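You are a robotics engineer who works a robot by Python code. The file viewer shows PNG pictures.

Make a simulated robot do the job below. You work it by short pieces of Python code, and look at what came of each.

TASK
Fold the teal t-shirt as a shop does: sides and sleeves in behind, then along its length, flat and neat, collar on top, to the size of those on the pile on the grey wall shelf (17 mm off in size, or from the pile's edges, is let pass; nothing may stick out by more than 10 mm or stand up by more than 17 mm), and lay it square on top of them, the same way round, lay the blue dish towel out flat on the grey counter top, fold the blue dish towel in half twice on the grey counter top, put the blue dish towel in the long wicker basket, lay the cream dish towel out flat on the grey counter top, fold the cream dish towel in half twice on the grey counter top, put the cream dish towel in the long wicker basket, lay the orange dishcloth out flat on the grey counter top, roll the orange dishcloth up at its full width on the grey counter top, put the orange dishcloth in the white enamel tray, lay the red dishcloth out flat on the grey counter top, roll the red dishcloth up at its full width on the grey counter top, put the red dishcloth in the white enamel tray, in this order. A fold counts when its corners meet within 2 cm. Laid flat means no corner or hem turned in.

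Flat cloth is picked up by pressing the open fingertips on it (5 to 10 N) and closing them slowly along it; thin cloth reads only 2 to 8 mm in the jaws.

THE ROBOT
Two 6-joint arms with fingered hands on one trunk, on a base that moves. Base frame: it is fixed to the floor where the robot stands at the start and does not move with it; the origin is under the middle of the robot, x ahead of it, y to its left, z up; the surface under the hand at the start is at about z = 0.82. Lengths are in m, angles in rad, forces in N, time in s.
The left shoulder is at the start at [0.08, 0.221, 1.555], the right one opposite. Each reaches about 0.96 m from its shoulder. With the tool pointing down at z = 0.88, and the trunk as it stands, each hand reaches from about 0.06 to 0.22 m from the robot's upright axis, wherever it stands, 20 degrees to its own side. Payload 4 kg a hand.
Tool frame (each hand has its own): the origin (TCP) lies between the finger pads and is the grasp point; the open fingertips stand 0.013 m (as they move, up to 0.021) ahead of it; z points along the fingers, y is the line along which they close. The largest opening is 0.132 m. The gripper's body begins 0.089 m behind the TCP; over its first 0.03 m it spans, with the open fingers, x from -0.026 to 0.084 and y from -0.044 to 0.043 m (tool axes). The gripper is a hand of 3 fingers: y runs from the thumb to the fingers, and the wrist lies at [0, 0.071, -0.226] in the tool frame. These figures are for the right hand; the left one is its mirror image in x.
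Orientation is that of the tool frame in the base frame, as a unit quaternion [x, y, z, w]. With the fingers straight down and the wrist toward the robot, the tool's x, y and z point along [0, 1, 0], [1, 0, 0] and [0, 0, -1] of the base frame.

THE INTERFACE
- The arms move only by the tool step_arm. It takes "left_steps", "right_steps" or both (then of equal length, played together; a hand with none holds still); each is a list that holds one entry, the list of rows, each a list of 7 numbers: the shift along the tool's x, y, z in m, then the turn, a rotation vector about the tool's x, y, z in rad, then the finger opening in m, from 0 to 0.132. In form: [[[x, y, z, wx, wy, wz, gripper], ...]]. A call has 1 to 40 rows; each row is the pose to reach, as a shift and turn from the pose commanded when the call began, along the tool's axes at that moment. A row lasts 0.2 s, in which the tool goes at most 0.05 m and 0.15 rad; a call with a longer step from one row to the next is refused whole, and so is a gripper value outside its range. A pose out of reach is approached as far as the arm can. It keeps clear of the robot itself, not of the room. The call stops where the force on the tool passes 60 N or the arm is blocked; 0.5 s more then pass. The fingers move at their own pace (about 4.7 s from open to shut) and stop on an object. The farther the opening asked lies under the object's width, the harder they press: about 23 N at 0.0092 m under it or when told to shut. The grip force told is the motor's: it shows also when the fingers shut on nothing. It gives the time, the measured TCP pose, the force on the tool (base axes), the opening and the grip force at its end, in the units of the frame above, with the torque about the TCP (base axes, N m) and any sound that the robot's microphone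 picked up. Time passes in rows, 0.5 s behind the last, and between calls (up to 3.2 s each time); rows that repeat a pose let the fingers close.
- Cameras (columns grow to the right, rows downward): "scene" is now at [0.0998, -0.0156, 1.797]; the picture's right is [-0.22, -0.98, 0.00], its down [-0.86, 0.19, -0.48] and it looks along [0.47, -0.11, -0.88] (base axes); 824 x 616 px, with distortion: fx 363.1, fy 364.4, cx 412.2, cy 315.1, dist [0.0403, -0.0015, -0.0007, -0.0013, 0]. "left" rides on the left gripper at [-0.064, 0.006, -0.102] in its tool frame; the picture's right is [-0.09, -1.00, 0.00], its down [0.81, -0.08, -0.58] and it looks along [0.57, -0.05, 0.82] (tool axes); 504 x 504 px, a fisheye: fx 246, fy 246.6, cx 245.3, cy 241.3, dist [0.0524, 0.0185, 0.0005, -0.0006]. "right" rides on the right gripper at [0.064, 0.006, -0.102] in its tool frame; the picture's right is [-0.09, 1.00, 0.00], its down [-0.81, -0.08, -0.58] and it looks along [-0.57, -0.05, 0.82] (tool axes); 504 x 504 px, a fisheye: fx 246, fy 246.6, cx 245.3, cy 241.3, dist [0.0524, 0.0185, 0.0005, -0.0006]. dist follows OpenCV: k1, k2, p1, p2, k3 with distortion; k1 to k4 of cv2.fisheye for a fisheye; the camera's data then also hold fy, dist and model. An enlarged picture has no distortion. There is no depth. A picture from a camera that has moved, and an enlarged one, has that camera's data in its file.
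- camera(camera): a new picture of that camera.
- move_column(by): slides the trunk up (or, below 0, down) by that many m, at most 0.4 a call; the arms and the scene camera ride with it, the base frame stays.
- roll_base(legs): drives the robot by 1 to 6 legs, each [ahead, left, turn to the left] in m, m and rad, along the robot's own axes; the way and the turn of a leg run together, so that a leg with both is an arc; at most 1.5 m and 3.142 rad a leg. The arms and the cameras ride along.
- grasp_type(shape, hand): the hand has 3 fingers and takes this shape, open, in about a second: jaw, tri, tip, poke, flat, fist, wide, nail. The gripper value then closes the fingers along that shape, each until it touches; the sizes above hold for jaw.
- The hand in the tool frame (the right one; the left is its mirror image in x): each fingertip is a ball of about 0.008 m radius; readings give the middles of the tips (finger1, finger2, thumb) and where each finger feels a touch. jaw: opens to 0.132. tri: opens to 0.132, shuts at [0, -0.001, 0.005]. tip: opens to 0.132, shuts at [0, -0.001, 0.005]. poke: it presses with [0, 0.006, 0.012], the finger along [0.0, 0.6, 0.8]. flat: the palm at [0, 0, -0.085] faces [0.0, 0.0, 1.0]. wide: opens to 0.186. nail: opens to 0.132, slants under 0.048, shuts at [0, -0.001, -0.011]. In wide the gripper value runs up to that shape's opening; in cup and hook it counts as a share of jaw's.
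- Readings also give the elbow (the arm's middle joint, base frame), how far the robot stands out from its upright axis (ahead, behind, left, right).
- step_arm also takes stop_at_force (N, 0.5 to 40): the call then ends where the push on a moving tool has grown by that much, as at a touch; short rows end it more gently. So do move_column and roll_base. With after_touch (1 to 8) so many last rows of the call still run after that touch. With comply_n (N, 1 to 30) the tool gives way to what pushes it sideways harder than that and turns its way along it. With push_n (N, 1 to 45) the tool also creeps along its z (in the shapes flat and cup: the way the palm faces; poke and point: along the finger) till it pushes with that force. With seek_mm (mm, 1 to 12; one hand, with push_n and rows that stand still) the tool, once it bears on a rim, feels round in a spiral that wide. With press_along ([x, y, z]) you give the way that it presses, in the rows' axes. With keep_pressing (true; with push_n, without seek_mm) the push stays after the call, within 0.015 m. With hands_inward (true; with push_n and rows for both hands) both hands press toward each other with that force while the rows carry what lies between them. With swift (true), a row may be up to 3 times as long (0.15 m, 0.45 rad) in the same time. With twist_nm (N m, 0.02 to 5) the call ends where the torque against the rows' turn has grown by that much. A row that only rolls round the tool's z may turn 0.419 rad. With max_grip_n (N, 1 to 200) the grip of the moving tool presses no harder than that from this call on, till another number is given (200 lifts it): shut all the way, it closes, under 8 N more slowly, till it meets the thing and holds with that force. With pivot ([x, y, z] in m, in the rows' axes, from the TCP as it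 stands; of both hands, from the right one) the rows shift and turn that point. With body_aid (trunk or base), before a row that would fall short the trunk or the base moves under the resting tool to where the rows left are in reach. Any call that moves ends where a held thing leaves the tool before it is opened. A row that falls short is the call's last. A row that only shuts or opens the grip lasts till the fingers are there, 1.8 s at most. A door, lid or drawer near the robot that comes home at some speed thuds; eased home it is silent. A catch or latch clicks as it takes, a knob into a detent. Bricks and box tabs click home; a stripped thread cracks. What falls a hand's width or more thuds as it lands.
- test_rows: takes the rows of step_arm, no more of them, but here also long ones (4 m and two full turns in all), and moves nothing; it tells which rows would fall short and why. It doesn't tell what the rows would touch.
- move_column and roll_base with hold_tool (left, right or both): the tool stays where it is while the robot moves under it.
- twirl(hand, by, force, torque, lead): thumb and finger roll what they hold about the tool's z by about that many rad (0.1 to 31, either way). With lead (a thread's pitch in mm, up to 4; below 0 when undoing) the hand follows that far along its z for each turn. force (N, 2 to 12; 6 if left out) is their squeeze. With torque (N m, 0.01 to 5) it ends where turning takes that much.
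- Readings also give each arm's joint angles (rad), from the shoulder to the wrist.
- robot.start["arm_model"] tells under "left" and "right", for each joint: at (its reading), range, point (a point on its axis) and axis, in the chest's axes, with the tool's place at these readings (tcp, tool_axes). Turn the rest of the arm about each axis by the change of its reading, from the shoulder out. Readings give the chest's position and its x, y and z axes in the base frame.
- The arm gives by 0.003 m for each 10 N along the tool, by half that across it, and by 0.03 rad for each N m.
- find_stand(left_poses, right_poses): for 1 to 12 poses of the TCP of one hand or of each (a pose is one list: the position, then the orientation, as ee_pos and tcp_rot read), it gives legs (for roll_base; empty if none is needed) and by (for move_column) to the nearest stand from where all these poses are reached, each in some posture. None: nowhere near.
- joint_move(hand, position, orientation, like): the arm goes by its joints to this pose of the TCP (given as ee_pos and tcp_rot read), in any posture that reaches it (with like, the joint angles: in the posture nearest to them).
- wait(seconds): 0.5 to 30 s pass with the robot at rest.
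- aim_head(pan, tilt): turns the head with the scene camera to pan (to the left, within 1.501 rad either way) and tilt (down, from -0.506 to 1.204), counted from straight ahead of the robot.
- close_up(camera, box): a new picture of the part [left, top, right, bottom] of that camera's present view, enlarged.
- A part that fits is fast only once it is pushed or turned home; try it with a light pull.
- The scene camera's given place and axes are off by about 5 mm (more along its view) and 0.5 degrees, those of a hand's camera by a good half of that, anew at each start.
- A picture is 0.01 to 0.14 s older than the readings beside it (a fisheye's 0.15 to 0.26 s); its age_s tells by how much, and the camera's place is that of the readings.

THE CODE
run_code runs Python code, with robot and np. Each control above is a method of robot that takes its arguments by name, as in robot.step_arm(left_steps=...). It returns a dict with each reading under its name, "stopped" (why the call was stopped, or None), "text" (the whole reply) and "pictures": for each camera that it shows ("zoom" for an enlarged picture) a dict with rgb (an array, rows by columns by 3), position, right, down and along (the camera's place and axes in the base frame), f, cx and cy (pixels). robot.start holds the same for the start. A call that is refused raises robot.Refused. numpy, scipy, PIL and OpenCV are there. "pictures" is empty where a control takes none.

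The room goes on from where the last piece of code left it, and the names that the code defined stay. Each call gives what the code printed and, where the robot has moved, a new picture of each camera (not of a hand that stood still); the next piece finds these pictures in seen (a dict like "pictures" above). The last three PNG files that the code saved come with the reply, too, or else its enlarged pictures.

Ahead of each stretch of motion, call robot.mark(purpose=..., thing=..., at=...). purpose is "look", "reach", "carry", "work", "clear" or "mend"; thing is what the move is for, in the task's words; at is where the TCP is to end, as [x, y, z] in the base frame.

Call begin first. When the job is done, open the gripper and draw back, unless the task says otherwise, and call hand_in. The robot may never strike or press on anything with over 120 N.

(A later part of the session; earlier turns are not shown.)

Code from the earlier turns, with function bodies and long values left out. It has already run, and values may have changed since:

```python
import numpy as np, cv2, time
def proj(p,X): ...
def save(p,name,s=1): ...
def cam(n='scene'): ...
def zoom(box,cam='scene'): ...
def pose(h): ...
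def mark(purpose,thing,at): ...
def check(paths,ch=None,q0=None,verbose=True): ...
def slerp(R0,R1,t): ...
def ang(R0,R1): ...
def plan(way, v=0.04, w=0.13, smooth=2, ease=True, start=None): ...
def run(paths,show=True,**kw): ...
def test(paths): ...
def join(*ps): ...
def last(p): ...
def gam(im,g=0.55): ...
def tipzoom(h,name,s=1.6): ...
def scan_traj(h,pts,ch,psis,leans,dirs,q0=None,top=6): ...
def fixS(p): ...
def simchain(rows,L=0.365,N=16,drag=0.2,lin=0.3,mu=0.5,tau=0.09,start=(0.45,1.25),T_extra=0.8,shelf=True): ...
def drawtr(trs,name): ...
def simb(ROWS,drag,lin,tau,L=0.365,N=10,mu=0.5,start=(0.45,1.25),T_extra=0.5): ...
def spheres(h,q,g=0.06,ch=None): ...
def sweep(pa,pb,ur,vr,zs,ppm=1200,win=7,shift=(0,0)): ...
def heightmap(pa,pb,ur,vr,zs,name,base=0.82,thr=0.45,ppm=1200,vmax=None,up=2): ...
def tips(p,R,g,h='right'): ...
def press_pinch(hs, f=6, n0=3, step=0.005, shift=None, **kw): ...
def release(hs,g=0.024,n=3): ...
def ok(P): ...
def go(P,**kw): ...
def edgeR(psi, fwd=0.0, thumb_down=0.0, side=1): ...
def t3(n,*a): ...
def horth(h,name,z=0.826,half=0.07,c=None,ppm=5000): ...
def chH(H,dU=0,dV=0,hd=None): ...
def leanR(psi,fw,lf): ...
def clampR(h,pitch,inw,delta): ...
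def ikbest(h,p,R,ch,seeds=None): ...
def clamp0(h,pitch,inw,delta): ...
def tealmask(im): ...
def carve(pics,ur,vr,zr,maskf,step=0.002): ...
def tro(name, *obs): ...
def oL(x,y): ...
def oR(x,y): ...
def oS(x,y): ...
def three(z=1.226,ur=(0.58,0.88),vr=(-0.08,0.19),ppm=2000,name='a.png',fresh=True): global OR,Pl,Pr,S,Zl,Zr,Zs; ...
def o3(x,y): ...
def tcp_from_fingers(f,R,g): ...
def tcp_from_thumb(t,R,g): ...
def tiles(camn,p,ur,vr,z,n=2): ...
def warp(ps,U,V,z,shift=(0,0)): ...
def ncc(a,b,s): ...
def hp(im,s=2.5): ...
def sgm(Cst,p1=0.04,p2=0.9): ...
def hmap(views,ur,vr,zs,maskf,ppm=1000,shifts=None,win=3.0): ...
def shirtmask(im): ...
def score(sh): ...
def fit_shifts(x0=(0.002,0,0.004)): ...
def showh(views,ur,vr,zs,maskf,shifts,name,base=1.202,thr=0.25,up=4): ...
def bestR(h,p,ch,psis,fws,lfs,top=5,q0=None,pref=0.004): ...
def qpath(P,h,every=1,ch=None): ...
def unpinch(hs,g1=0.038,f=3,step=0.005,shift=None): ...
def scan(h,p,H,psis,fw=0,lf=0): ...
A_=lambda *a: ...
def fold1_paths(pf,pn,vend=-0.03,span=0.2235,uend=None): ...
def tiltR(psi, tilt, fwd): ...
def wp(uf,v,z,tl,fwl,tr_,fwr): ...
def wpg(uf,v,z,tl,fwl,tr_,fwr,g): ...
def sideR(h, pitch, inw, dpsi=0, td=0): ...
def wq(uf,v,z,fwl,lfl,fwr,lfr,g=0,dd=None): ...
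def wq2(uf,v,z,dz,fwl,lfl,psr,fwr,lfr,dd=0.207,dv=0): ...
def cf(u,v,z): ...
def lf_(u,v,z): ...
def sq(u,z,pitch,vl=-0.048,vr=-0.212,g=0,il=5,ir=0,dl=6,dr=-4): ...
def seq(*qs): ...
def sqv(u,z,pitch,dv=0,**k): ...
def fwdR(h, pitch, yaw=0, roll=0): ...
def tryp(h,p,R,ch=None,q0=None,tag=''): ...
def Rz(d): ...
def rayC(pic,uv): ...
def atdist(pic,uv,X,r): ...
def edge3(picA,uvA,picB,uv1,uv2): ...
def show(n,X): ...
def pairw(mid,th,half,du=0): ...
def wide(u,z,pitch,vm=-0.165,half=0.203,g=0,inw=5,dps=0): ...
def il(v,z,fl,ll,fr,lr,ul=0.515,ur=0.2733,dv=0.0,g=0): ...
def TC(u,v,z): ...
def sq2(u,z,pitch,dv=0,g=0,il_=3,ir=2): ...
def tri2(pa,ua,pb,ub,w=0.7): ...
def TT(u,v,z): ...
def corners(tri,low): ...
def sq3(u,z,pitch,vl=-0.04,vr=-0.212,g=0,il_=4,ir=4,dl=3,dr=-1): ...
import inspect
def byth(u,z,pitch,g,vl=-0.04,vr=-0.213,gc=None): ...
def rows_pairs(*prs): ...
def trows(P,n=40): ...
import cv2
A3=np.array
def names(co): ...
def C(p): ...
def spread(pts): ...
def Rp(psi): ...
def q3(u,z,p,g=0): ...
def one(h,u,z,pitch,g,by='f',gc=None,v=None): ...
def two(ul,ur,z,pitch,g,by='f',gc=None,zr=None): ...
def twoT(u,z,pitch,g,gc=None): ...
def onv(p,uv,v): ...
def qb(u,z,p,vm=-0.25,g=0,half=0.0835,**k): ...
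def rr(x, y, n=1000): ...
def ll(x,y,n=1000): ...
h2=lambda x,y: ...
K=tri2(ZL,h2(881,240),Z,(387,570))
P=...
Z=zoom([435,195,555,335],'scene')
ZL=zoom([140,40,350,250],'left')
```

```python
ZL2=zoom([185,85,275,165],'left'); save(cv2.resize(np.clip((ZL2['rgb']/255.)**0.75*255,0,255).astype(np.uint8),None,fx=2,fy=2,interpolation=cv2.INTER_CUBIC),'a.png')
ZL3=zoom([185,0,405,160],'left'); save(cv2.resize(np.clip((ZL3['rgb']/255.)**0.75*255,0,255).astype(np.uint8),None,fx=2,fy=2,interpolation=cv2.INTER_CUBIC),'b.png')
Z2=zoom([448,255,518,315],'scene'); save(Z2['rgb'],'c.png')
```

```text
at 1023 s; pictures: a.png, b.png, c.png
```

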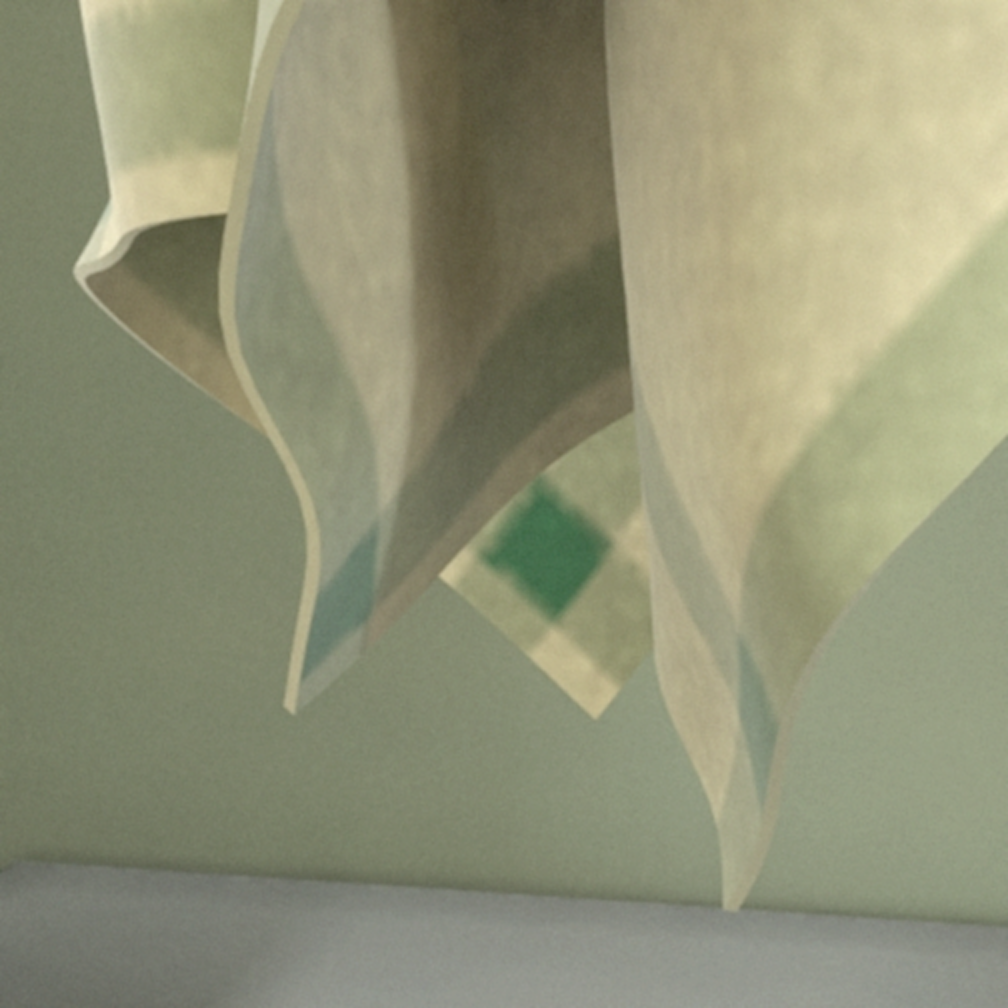

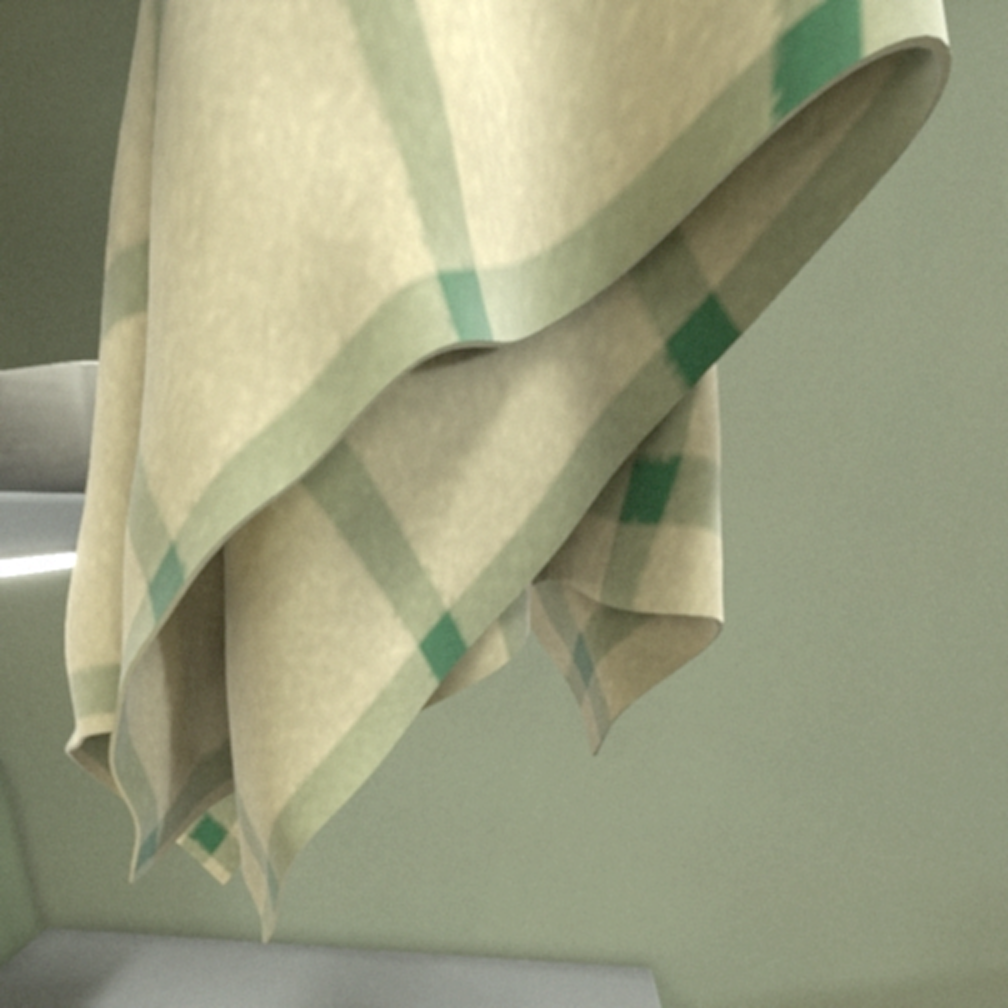

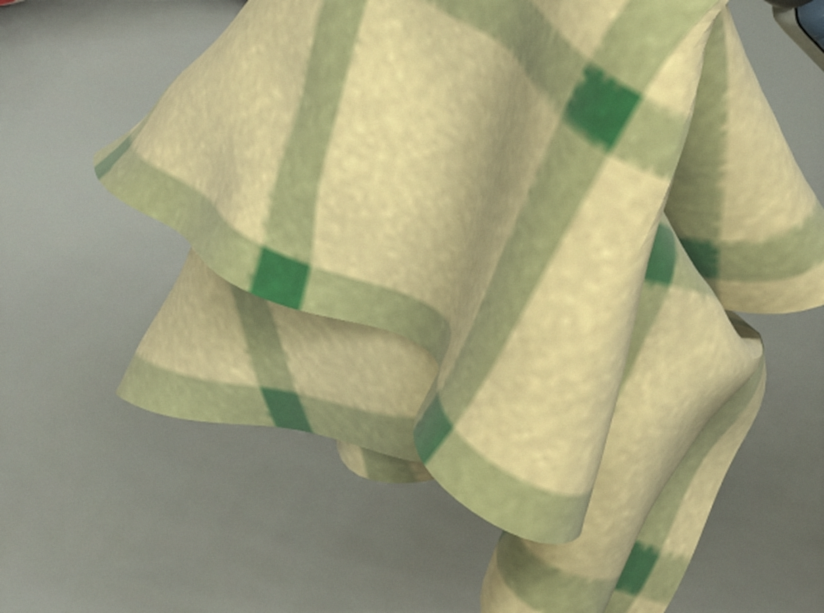

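```python
print('g1',tri2(ZL3,h2(443,647),Z2,(288,410)))
print('g top',tri2(ZL3,h2(465,305),Z2,(280,277)), tri2(ZL3,h2(165,585),Z2,(112,158)),tri2(ZL3,h2(815,55),Z2,(433,428)))
print('bend',tri2(ZL2,h2(810,670),Z2,(118,394)), tri2(ZL2,h2(880,570),Z2,(118,394)), tri2(ZL2,h2(732,910),Z2,(118,394)))
for d_ in [0.2,0.22,0.24,0.26]:
    print(d_,'tip',atdist(ZL2,h2(732,910),d_),'green',atdist(ZL2,h2(757,715),d_),'K4',atdist(ZL2,h2(292,712),d_))
print(ZL2['position'])
```

```text
g1 (array([ 0.4163, -0.2274,  1.1256]), np.float64(0.004180768736968035))
g top (array([ 0.4179, -0.2196,  1.1738]), np.float64(0.0036974406310957054)) (array([ 0.4702, -0.199 ,  1.1398]), np.float64(0.003426876611775634)) (array([ 0.3704, -0.2356,  1.196 ]), np.float64(0.00407889873571004))
bend (array([ 0.4464, -0.2018,  1.085 ]), np.float64(0.004237397639758897)) (array([ 0.4411, -0.2003,  1.0928]), np.float64(0.005263558510619224)) (array([ 0.455 , -0.2052,  1.0651]), np.float64(0.007859426548152124))
Traceback (most recent call last):
  File "code430", line 5, in <module>
    print(d_,'tip',atdist(ZL2,h2(732,910),d_),'green',atdist(ZL2,h2(757,715),d_),'K4',atdist(ZL2,h2(292,712),d_))
                   ~~~~~~^^^^^^^^^^^^^^^^^^^^
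TypeError: atdist() missing 1 required positional argument: 'r'
at 1023 s; pictures: none, as the robot has not moved
```

```python
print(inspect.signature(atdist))
for v in [-0.20,-0.21,-0.22,-0.23,-0.24]:
    print(v,'tip',np.round(onv(ZL2,h2(732,910),v),3),'green',np.round(onv(ZL2,h2(757,715),v),3),'bend',np.round(onv(ZL2,h2(830,630),v),3),'farside',np.round(onv(ZL2,h2(660,690),v),3),'K4',np.round(onv(ZL2,h2(292,712),v),3))
for X in [A3([0.455,-0.205,1.065]),A3([0.459,-0.22,1.06])]: print(proj(Z2,X))
```

```text
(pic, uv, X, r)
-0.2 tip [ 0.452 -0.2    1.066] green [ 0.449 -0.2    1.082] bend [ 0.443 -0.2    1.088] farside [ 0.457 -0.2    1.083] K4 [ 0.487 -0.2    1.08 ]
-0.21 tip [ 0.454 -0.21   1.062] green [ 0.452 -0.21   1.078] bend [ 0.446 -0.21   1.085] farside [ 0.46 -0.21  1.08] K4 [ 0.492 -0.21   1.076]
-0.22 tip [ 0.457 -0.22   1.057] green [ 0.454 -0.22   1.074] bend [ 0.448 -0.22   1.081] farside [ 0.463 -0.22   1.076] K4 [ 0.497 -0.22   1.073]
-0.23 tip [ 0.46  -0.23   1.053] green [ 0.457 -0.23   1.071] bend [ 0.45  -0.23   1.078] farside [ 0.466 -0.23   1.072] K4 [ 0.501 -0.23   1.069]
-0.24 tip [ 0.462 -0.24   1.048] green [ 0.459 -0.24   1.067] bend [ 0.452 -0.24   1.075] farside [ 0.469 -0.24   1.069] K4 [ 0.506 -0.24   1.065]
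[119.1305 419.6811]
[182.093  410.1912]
at 1023 s; pictures: none, as the robot has not moved
```

```python
Rc=fwdR('left',84,70,4)
tgt=A3([0.454,-0.220,1.079])
P=plan({'left':[(tgt-0.055*Rc[:,2],Rc,0.036),(tgt-0.02*Rc[:,2],Rc,0.036),(tgt,Rc,0.036)]},v=0.015)
mark('reach','cream dish towel',list(tgt))
go(P)
S=cam(); Z=zoom([425,250,515,330],'scene'); save(Z['rgb'],'a.png')
ZL=zoom([170,130,330,290],'left'); save(cv2.resize(ZL['rgb'],None,fx=2,fy=2,interpolation=cv2.INTER_CUBIC),'b.png')
```

```text
chk left n 11 err 0.0000 [] jmargin 0.08 dq 0.05 clear 0.067 fknuckle/shelf@10 q [-0.24  0.08  1.46  1.45 -1.59 -0.02]
 arms apart 0.150 tknuckle/tknuckle@10
left [ 0.4545 -0.2205  1.0792] psi 20 z [ 0.34 -0.93 -0.1 ] F [-1.1 -2.8 -0.6] w 0.0355 g 0.1 q [-0.24  0.07  1.47  1.45 -1.59 -0.01]
right [ 0.4297 -0.2856  1.2752] psi -116 z [0.47 0.88 0.08] F [2.3 1.  2.8] w 0.0 g 9.1 q [ 0.48  0.06  2.15  1.09 -1.98 -1.06]
chest [-0.0394 -0.0689  1.526 ] hd -5.1 t 1026.0 stopped None
at 1026 s; pictures: scene, left, a.png, b.png
```

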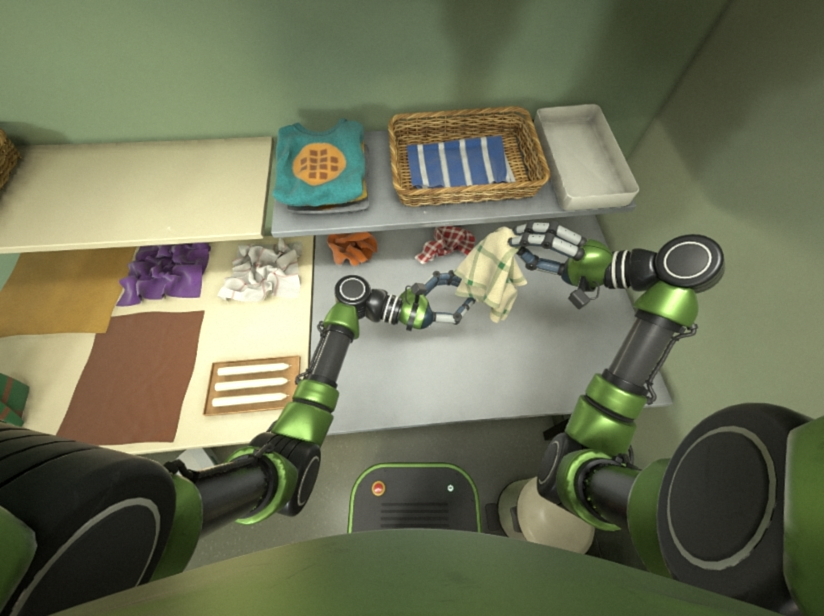

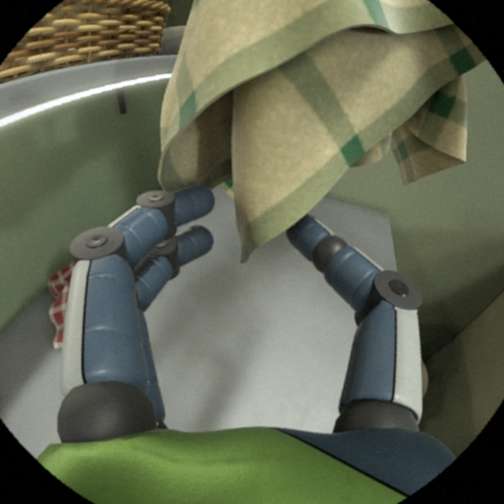

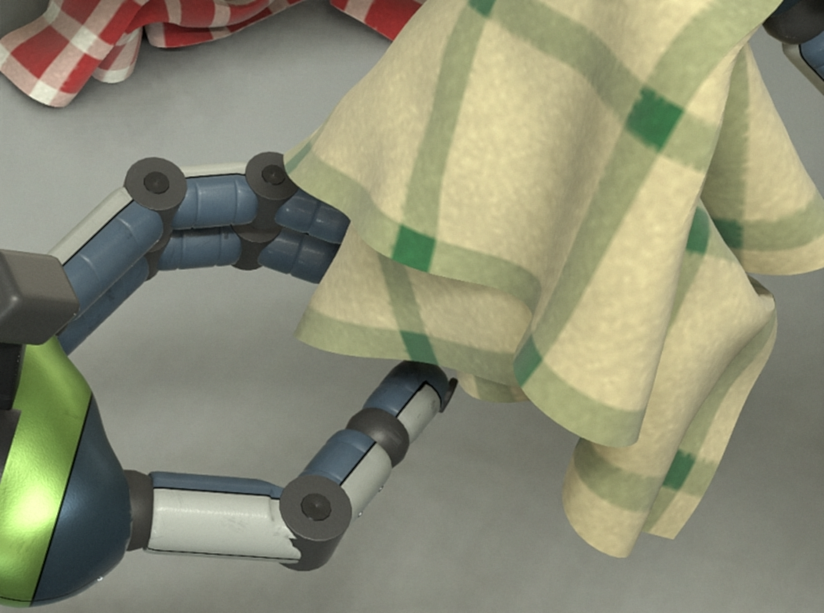

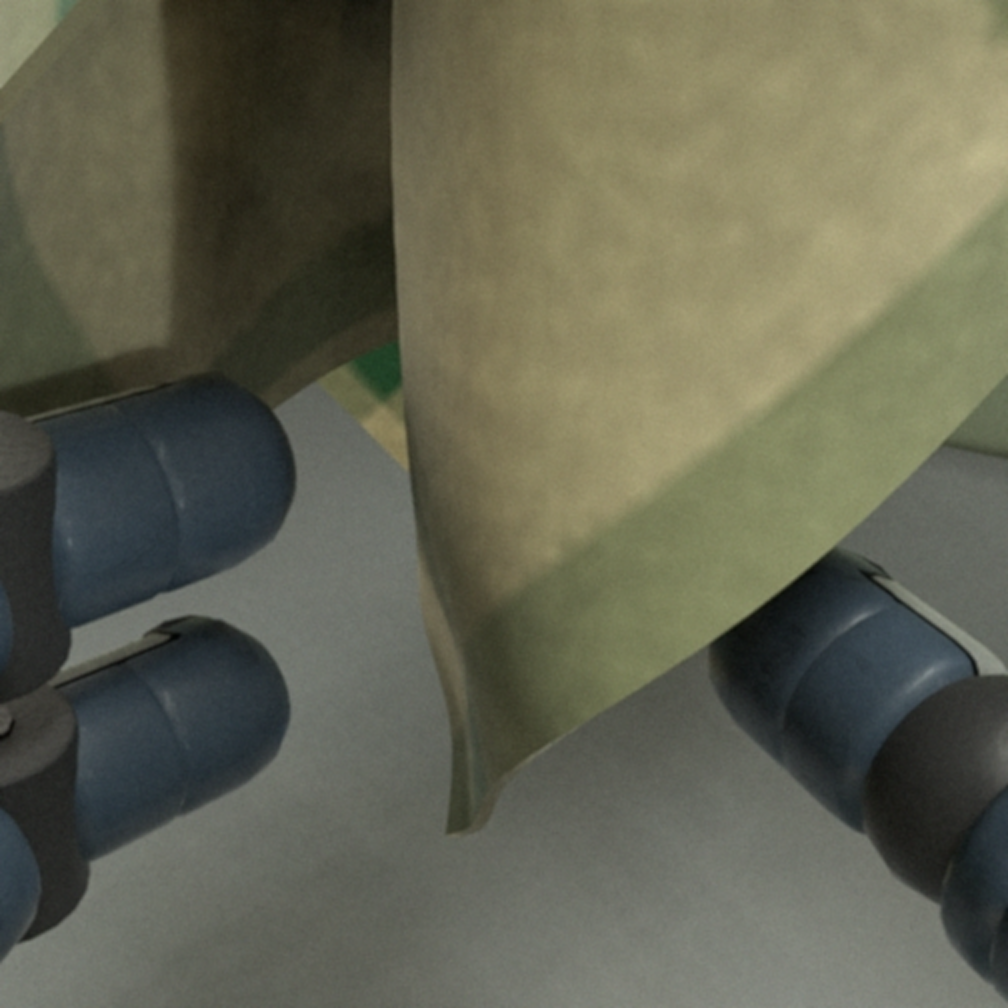

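```python
t_=tri2(ZL2,h2(732,910),ZL,h2(452,832)); print(t_)
p,R=pose('left'); print(R.T@(t_[0]-p))
b_=tri2(ZL2,h2(810,670),ZL,h2(505,775)); print(b_,R.T@(b_[0]-p))
```

```text
(array([ 0.4563, -0.2187,  1.0579]), np.float64(0.0010813029987314933))
[0.0215 0.0009 0.0012]
(array([ 0.4452, -0.2011,  1.0846]), np.float64(0.00012145587799996046)) [-0.0033 -0.0018 -0.0219]
at 1026 s; pictures: none, as the robot has not moved
```

```python
t2=tgt+0.002*Rc[:,2]+A3([0,0,0.001])
run({'left':[(t2,Rc,0.0)]*9})
ZL=zoom([170,130,330,290],'left'); save(cv2.resize(ZL['rgb'],None,fx=1.5,fy=1.5,interpolation=cv2.INTER_CUBIC),'b.png')
```

```text
left [ 0.4547 -0.2218  1.0796] psi 20 z [ 0.34 -0.93 -0.1 ] F [-1.  -2.7 -0.3] w 0.0 g 9.0 q [-0.24  0.08  1.47  1.45 -1.59 -0.01]
right [ 0.4297 -0.2856  1.2752] psi -116 z [0.47 0.88 0.08] F [2.5 0.9 2.9] w 0.0 g 8.6 q [ 0.48  0.06  2.15  1.09 -1.98 -1.06]
chest [-0.0393 -0.0688  1.526 ] hd -5.1 t 1028.2 stopped None
at 1029 s; pictures: scene, left, b.png
```

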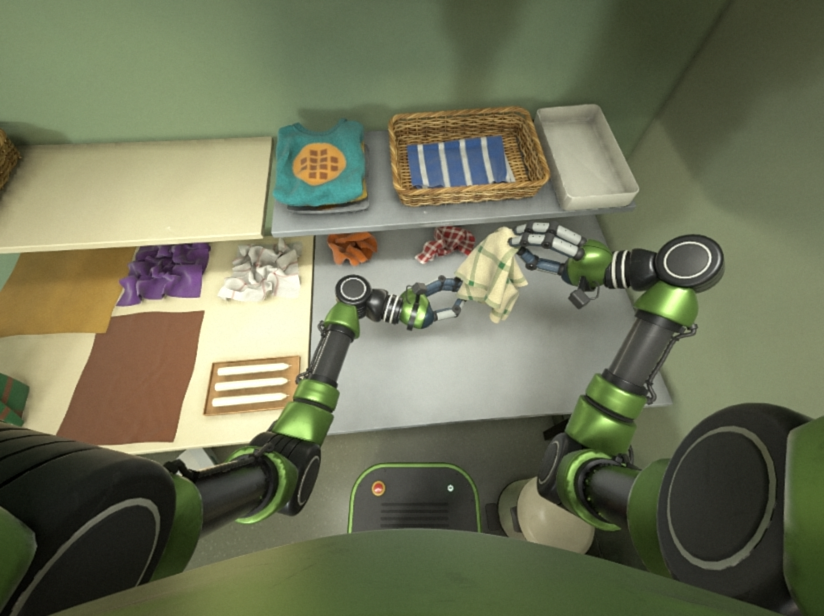

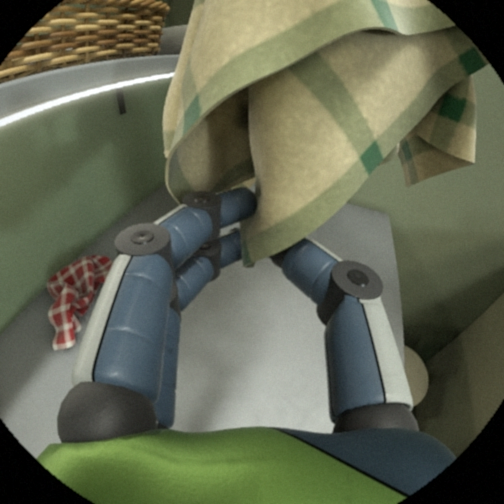

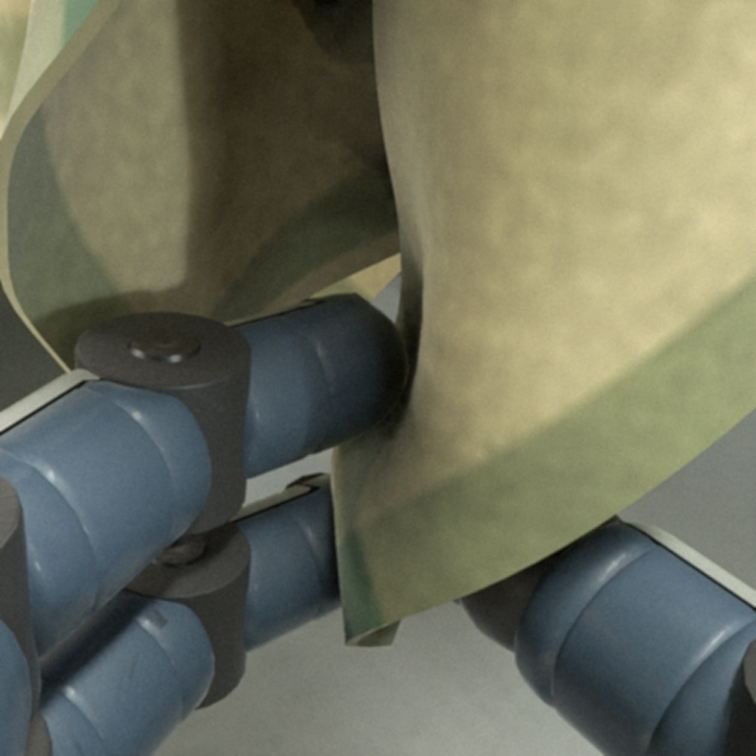

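```python
for hd in [-25,-40,-55]:
    for (u,v,z) in [(0.48,-0.08,1.37),(0.47,-0.12,1.38),(0.50,-0.04,1.36)]:
        tryp('left',A3([u,v,z]),Rz(hd)@sideR('left',92,0,0),tag=str(hd))
for yaw in [45,60,70]:
    for (u,v,z) in [(0.47,-0.12,0.97),(0.45,-0.05,0.97)]:
        tryp('right',A3([u,v,z]),fwdR('right',76,yaw,5),tag=str(yaw))
```

```text
-25 left [ 0.48 -0.08  1.37] err [0.0156] m 0.0 [-0.45  0.04  0.    2.57 -0.08 -1.73  0.05]
-25 left [ 0.47 -0.12  1.38] err [0.0001] m 0.01 [-0.59  0.1   0.    2.56 -0.2  -1.77  0.12]
-25 left [ 0.5  -0.04  1.36] err [0.0081] m 0.0 [-0.27  0.01  0.    2.57  0.06 -1.68 -0.04]
-40 left [ 0.48 -0.08  1.37] err [0.0012] m 0.0 [-0.22  0.06  0.    2.57  0.31 -1.75 -0.19]
-40 left [ 0.47 -0.12  1.38] err [0.] m 0.0 [-0.37  0.1   0.    2.56  0.19 -1.76 -0.11]
-40 left [ 0.5  -0.04  1.36] err [0.] m 0.04 [-0.05  0.05  0.    2.53  0.44 -1.74 -0.29]
-55 left [ 0.48 -0.08  1.37] err [0.] m 0.1 [-0.04  0.13  0.    2.47  0.64 -1.83 -0.4 ]
-55 left [ 0.47 -0.12  1.38] err [0.] m 0.08 [-0.18  0.15  0.    2.48  0.54 -1.82 -0.32]
-55 left [ 0.5  -0.04  1.36] err [0.] m 0.16 [ 0.09  0.14  0.    2.41  0.74 -1.83 -0.5 ]
45 right [ 0.47 -0.12  0.97] err [0.] m 0.48 [-0.01 -0.03  0.    1.35  1.33 -1.53 -0.15]
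45 right [ 0.45 -0.05  0.97] err [0.] m 0.67 [-0.21 -0.08  0.    1.41  1.38 -1.33 -0.1 ]
60 right [ 0.47 -0.12  0.97] err [0.] m 0.21 [ 0.03  0.14  0.    1.16  1.24 -1.8  -0.26]
60 right [ 0.45 -0.05  0.97] err [0.] m 0.37 [-0.14  0.07  0.    1.24  1.3  -1.64 -0.19]
70 right [ 0.47 -0.12  0.97] err [0.] m 0.07 [ 0.03  0.27  0.    0.98  1.16 -1.94 -0.37]
70 right [ 0.45 -0.05  0.97] err [0.] m 0.2 [-0.13  0.19  0.    1.09  1.23 -1.81 -0.28]
at 1029 s; pictures: none, as the robot has not moved
```

```python
RLh=Rz(-52)@sideR('left',92,0,0); RRh=Rz(62)@sideR('right',95,0,0)
Pa=plan({'left':[(A3([0.457,-0.16,1.13]),slerp(Rc,RLh,0.25),0),(A3([0.46,-0.125,1.215]),slerp(Rc,RLh,0.55),0)],
         'right':[(A3([0.43,-0.29,1.245]),Rz(58)@sideR('right',93,0,0),0),(A3([0.425,-0.30,1.215]),Rz(55)@sideR('right',90,0,0),0)]},v=0.022,w=0.11)
n=len(Pa['left']); print(n,[round(np.linalg.norm(a[0]-b[0]),3) for a,b in zip(Pa['left'],Pa['right'])])
Rw=fwdR('right',78,48,15); Rm=Pa['right'][-1][1]
Pb=plan({'left':[(A3([0.465,-0.105,1.27]),slerp(Rc,RLh,0.75),0),(A3([0.473,-0.09,1.33]),slerp(Rc,RLh,0.92),0),(A3([0.48,-0.08,1.37]),RLh,0)],
         'right':[(A3([0.41,-0.33,1.19]),slerp(Rm,Rw,0.15),0.048),(A3([0.39,-0.30,1.09]),slerp(Rm,Rw,0.6),0.048),(A3([0.39,-0.23,1.0]),Rw,0.048)]},v=0.025,w=0.12,start=last(Pa))
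# open the right hand during the last rows of the first part
Pa['right']=[(p_,R_,0.0 if i<n-4 else 0.048) for i,(p_,R_,g_) in enumerate(Pa['right'])]
Pb['right']=[(p_,R_,0.048) for (p_,R_,g_) in Pb['right']]
P=join(Pa,Pb); check(P); trows(P);
```

```text
10 [np.float64(0.203), np.float64(0.194), np.float64(0.184), np.float64(0.177), np.float64(0.172), np.float64(0.167), np.float64(0.166), np.float64(0.17), np.float64(0.176), np.float64(0.178)]
 chk left n 25 err 0.0001 [] jmargin 0.07 dq 0.10 clear 0.065 fknuckle/shelf@3 q [-0.07  0.11  2.49  0.58 -1.81 -0.36]
 chk right n 25 err 0.0228 [14, 15, 16, 17, 18, 19, 20] jmargin 0.00 dq 0.08 clear 0.134 fknuckle/shelf@18 q [ 0.38 -0.16  1.59  1.15 -1.95 -0.36]
 arms apart 0.145 tknuckle/tknuckle@1
right hand would fall short: row 16, 17, 18, 19, 20, 21 (row 16: joint 5 at its end (1 is at the shoulder); short by 0.018 m and 0.122 rad; another posture of the arm reaches the last pose; with body_aid the robot looks for a place from which the rows are in reach)
left fingertips at the last pose, as now bent (base frame): [[0.479, 0.05, 1.377], [0.493, 0.07, 1.376], [0.486, 0.06, 1.366]]
right fingertips at the last pose, as now bent (base frame): [[0.446, -0.097, 1.01], [0.452, -0.106, 0.989], [0.435, -0.098, 0.996]]
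at 1029 s; pictures: scene
```

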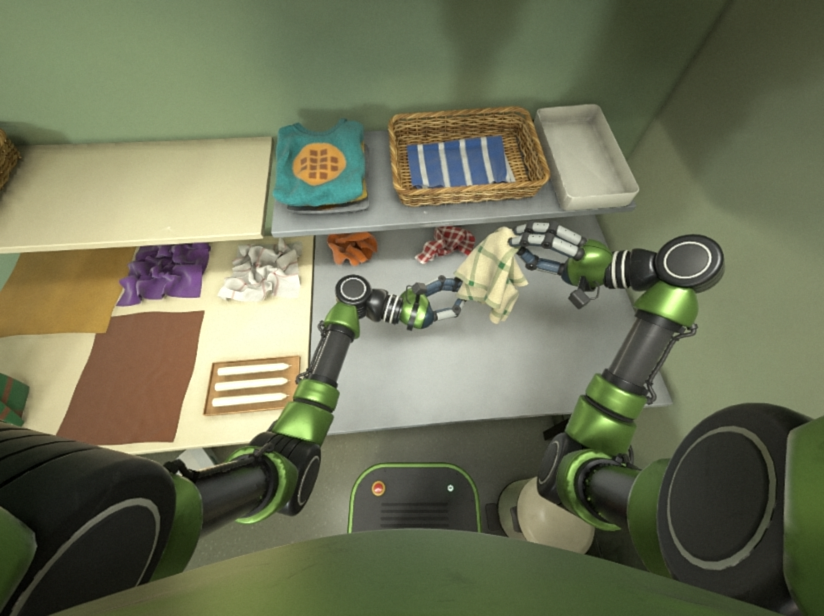

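```python
Rw=fwdR('right',78,45,15)
Pb=plan({'left':[(A3([0.465,-0.105,1.26]),slerp(Rc,RLh,0.75),0),(A3([0.473,-0.09,1.33]),slerp(Rc,RLh,0.92),0),(A3([0.48,-0.08,1.37]),RLh,0)],
         'right':[(A3([0.40,-0.335,1.19]),Rz(42)@sideR('right',82,0,0),0.048),(A3([0.385,-0.30,1.09]),fwdR('right',78,34,50),0.048),(A3([0.39,-0.23,1.0]),Rw,0.048)]},v=0.025,w=0.12,start=last(Pa))
Pb['right']=[(p_,R_,0.048) for (p_,R_,g_) in Pb['right']]
P=join(Pa,Pb); print(np.round(fwdR('right',78,34,50),2)); check(P); trows(P);
```

```text
[[-0.32  0.49  0.81]
 [ 0.71 -0.44  0.55]
 [ 0.63  0.75 -0.21]]
 chk left n 26 err 0.0001 [] jmargin 0.07 dq 0.10 clear 0.065 fknuckle/shelf@3 q [-0.07  0.11  2.49  0.58 -1.81 -0.36]
 chk right n 26 err 0.0001 [] jmargin 0.03 dq 0.10 clear 0.143 tknuckle/shelf@3 q [ 0.38 -0.19  1.62  1.17 -1.9  -0.34]
 arms apart 0.145 tknuckle/tknuckle@1
every row is in reach
left fingertips at the last pose, as now bent (base frame): [[0.479, 0.05, 1.377], [0.493, 0.07, 1.376], [0.486, 0.06, 1.366]]
right fingertips at the last pose, as now bent (base frame): [[0.447, -0.098, 1.01], [0.452, -0.107, 0.989], [0.435, -0.097, 0.996]]
at 1029 s; pictures: scene
```

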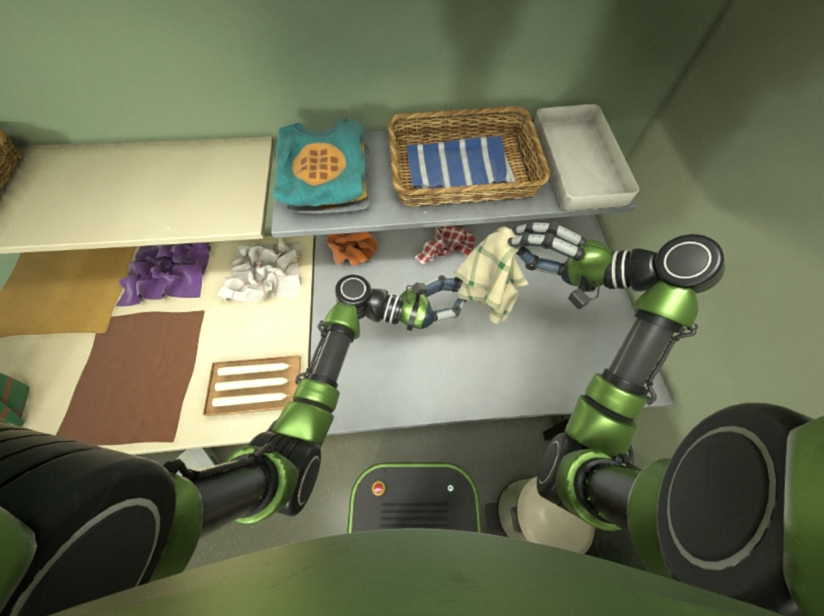

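```python
mark('work','cream dish towel',[0.48,-0.08,1.37])
run(P)
S=cam(); Z=zoom([350,150,490,330],'scene'); save(Z['rgb'],'a.png')
```

```text
left [ 0.4797 -0.0803  1.3701] psi 136 z [ 0.61 -0.79  0.04] F [-0.4 -1.7 -0.3] w 0.0 g 9.1 q [-0.07  0.11  2.5   0.59 -1.81 -0.37]
right [ 0.3917 -0.2302  1.    ] psi -42 z [ 0.7   0.69 -0.2 ] F [0.7 1.3 2.8] w 0.0477 g 0.1 q [ 0.38 -0.19  1.62  1.17 -1.89 -0.35]
chest [-0.04   -0.0681  1.526 ] hd -5.1 t 1034.6 stopped None
at 1035 s; pictures: scene, right, left, a.png
```

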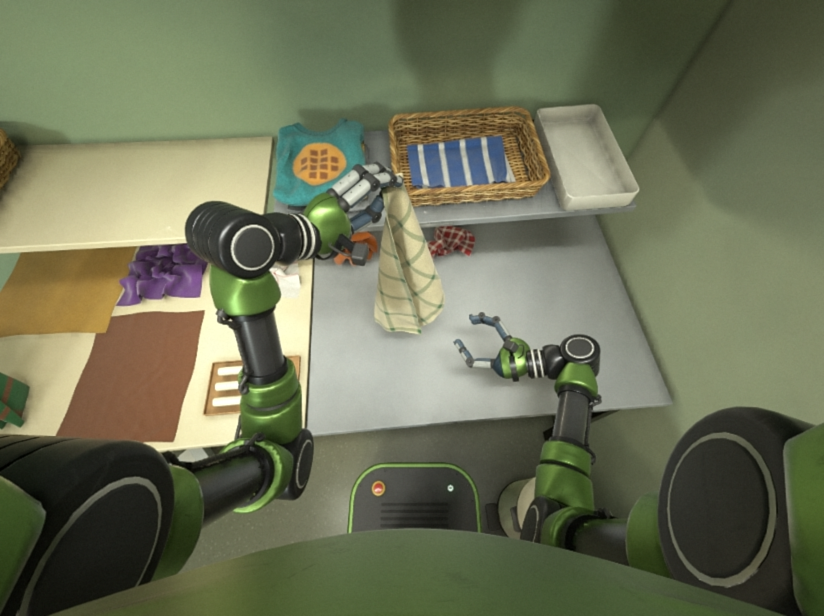

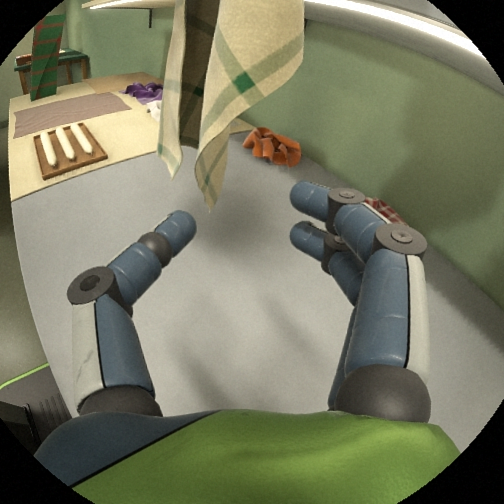

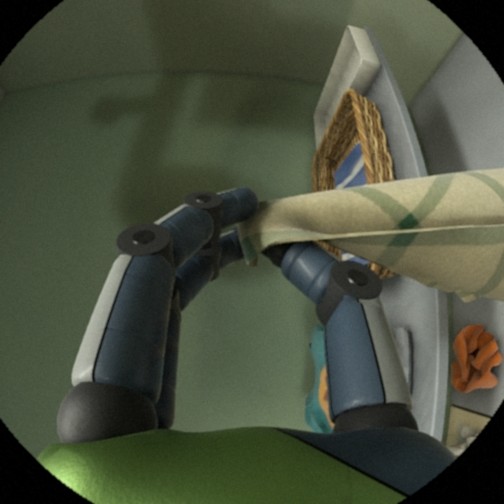

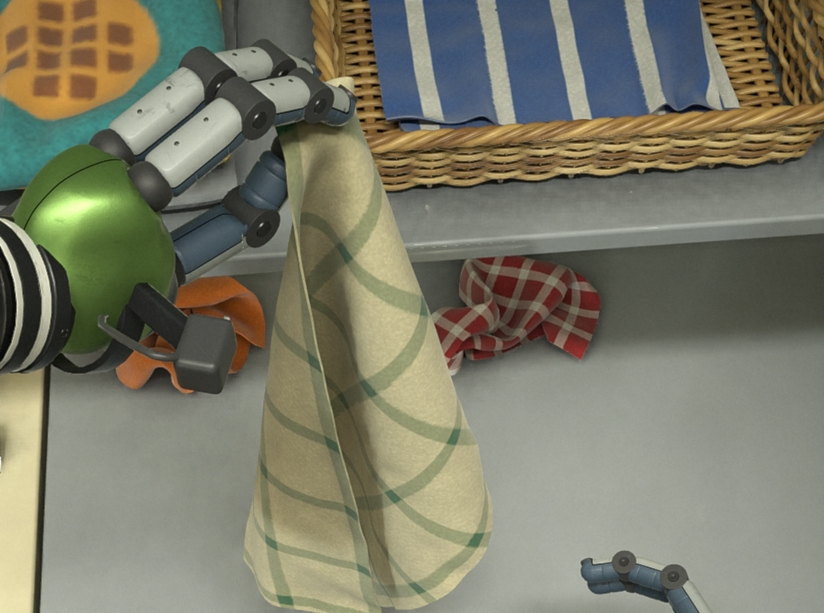

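```python
Z=zoom([365,280,455,347],'scene'); save(Z['rgb'],'a.png')
ZR=zoom([125,60,285,220],'right'); save(cv2.resize(ZR['rgb'],None,fx=2,fy=2,interpolation=cv2.INTER_CUBIC),'b.png')
```

```text
at 1039 s; pictures: a.png, b.png
```

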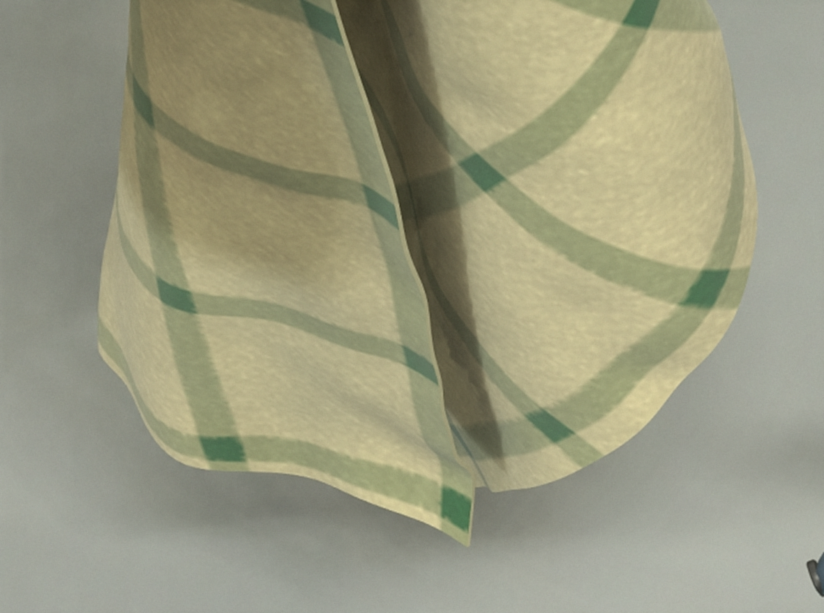

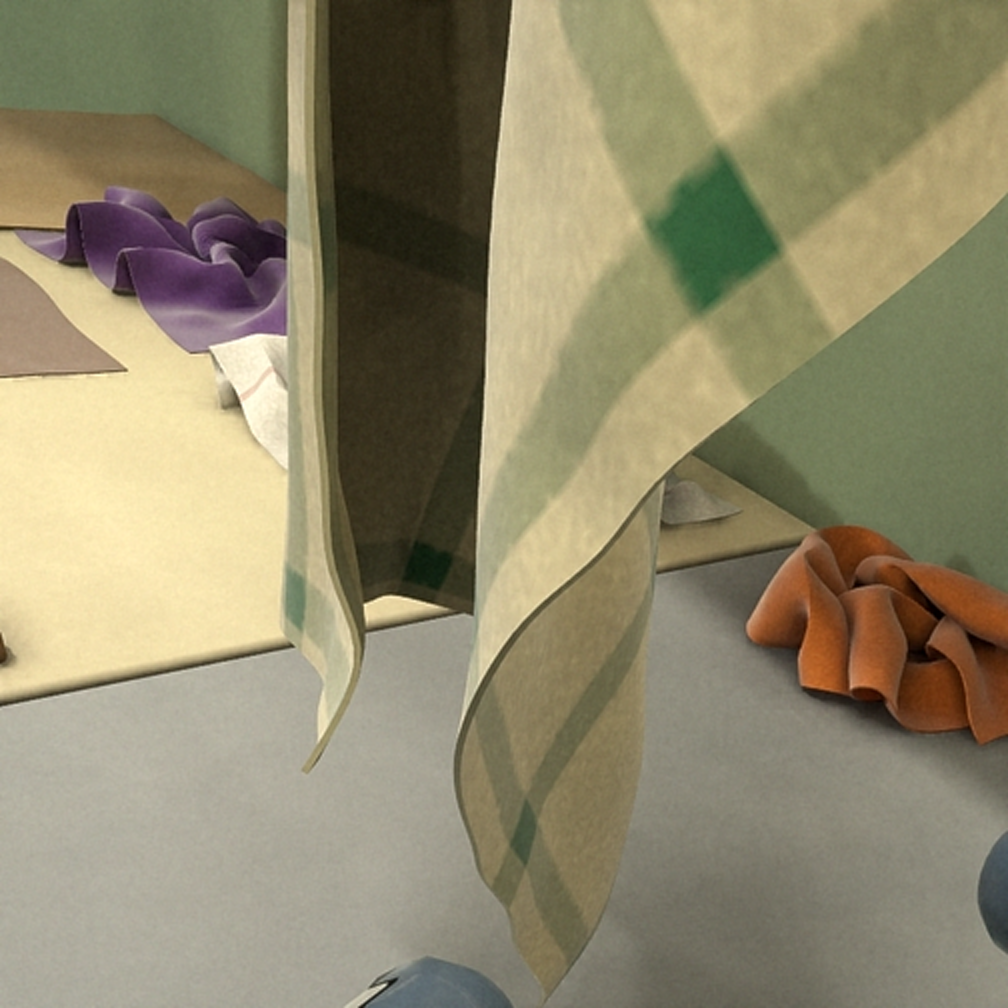

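```python
K4=tri2(ZR,h2(305,772),Z,(469,545)); print('tip',K4)
print('next green',tri2(ZR,h2(295,600),Z,(222,450)))
print('hem',tri2(ZR,h2(358,640),Z,(470,478)),tri2(ZR,h2(325,240),Z,(430,368)))
print('low corner',tri2(ZR,h2(545,1000),Z,(490,490)))
```

```text
tip (array([ 0.4016, -0.1152,  0.9636]), np.float64(0.00026208810495024994))
next green (array([ 0.4348, -0.0517,  0.9593]), np.float64(0.002506027755105158))
hem (array([ 0.412 , -0.1164,  0.9851]), np.float64(0.00156445088132188)) (array([ 0.4176, -0.1064,  1.0358]), np.float64(0.0005855457391244418))
low corner (array([ 0.4462, -0.1259,  0.8982]), np.float64(0.00017260153986527007))
at 1039 s; pictures: none, as the robot has not moved
```

```python
Rc2=fwdR('right',80,59,2)
cpt=A3([0.417,-0.101,0.978])
tg=cpt-0.012*Rc2[:,1]
P=plan({'right':[(tg-0.085*Rc2[:,2]+A3([0,0,-0.003]),Rc2,0.038),(tg-0.04*Rc2[:,2],Rc2,0.036),(tg-0.022*Rc2[:,2],Rc2,0.036)]},v=0.018)
mark('reach','cream dish towel',list(cpt))
go(P)
ZR2=zoom([160,130,330,300],'right'); save(cv2.resize(ZR2['rgb'],None,fx=2,fy=2,interpolation=cv2.INTER_CUBIC),'b.png')
Z2=zoom([365,280,475,365],'scene'); save(Z2['rgb'],'a.png')
```

```text
chk right n 10 err 0.0001 [] jmargin 0.03 dq 0.05 clear 0.134 palm/counter@9 q [ 0.05 -0.08  1.38  1.33 -1.82 -0.23]
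 arms apart 0.274 tknuckle/cam@9
left [ 0.48   -0.0802  1.37  ] psi 136 z [ 0.61 -0.79  0.04] F [-0.4 -1.9 -0.1] w 0.0 g 8.4 q [-0.07  0.11  2.5   0.59 -1.81 -0.37]
right [ 0.3949 -0.1136  0.9811] psi -31 z [ 0.51  0.84 -0.17] F [1.6 1.  2.9] w 0.0373 g 0.1 q [ 0.05 -0.09  1.4   1.34 -1.82 -0.23]
chest [-0.0395 -0.0679  1.526 ] hd -5.1 t 1041.8 stopped None
at 1043 s; pictures: scene, right, b.png, a.png
```

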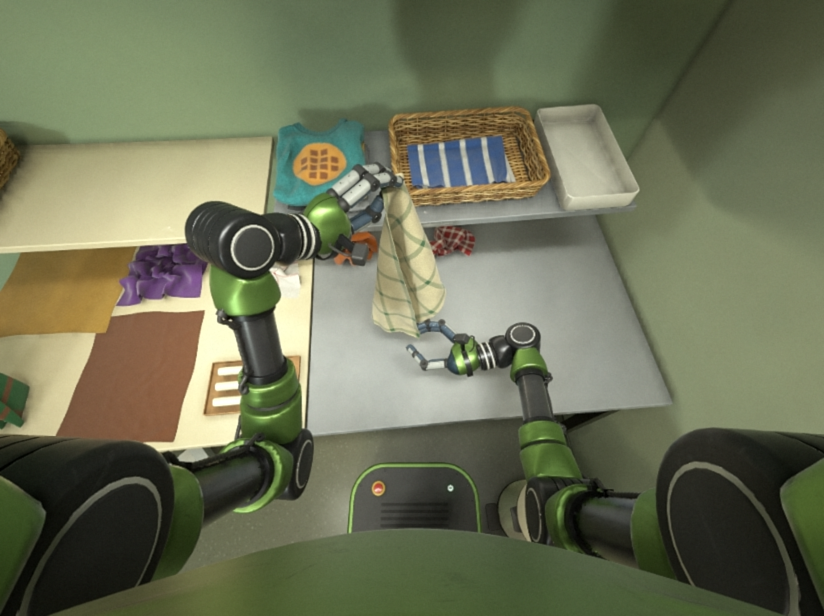

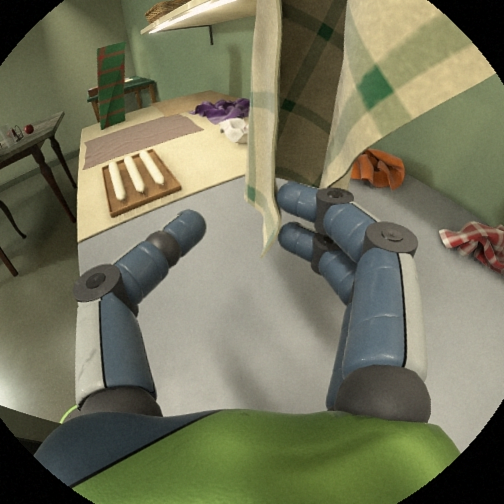

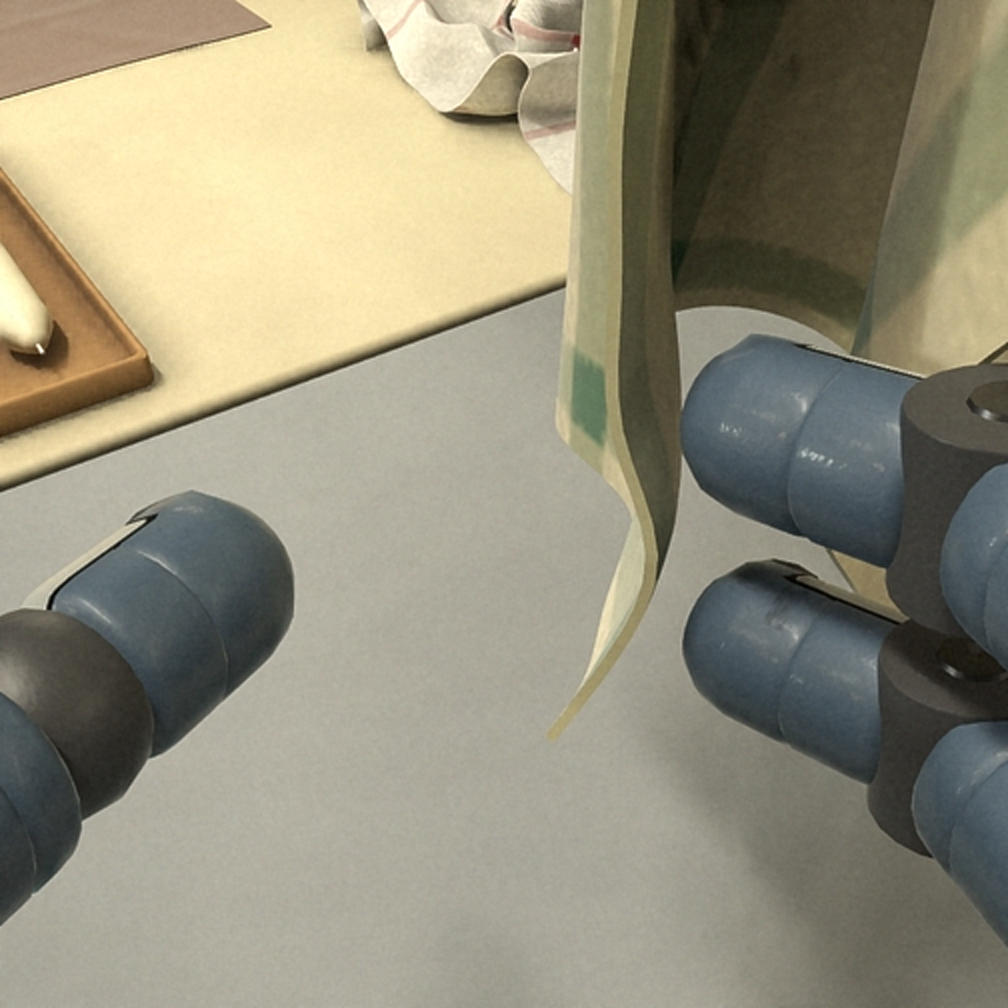

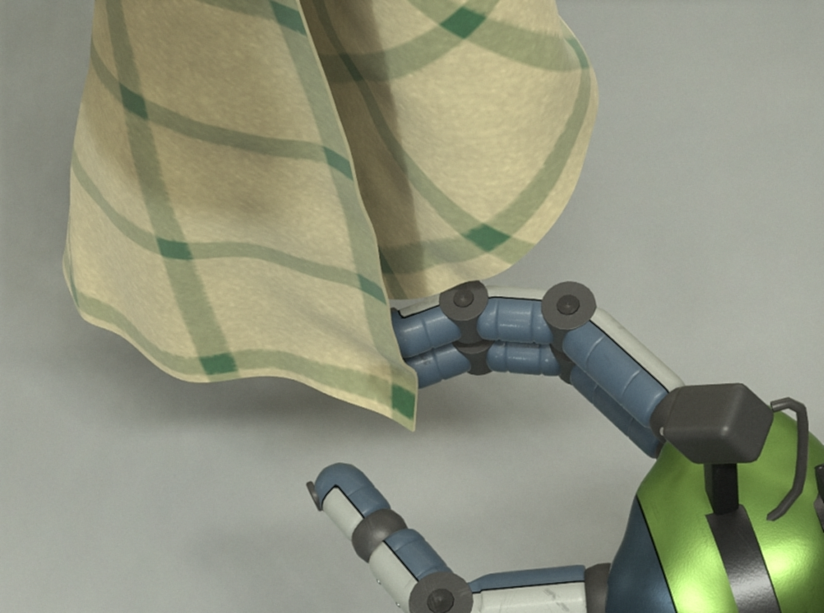

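```python
t_=tri2(ZR2,h2(552,738),Z2,(415,431)); p,R=pose('right'); print(t_,R.T@(t_[0]-p))
t3_=tri2(ZR2,h2(652,560),Z2,(412,368)); print(t3_,R.T@(t3_[0]-p))
```

```text
(array([ 0.3931, -0.1243,  0.9731]), np.float64(0.0039049010753772037)) [-0.0097  0.0036 -0.0085]
(array([ 0.4059, -0.1234,  0.9878]), np.float64(0.008143619859783234)) [ 0.0057  0.0146 -0.0038]
at 1043 s; pictures: none, as the robot has not moved
```

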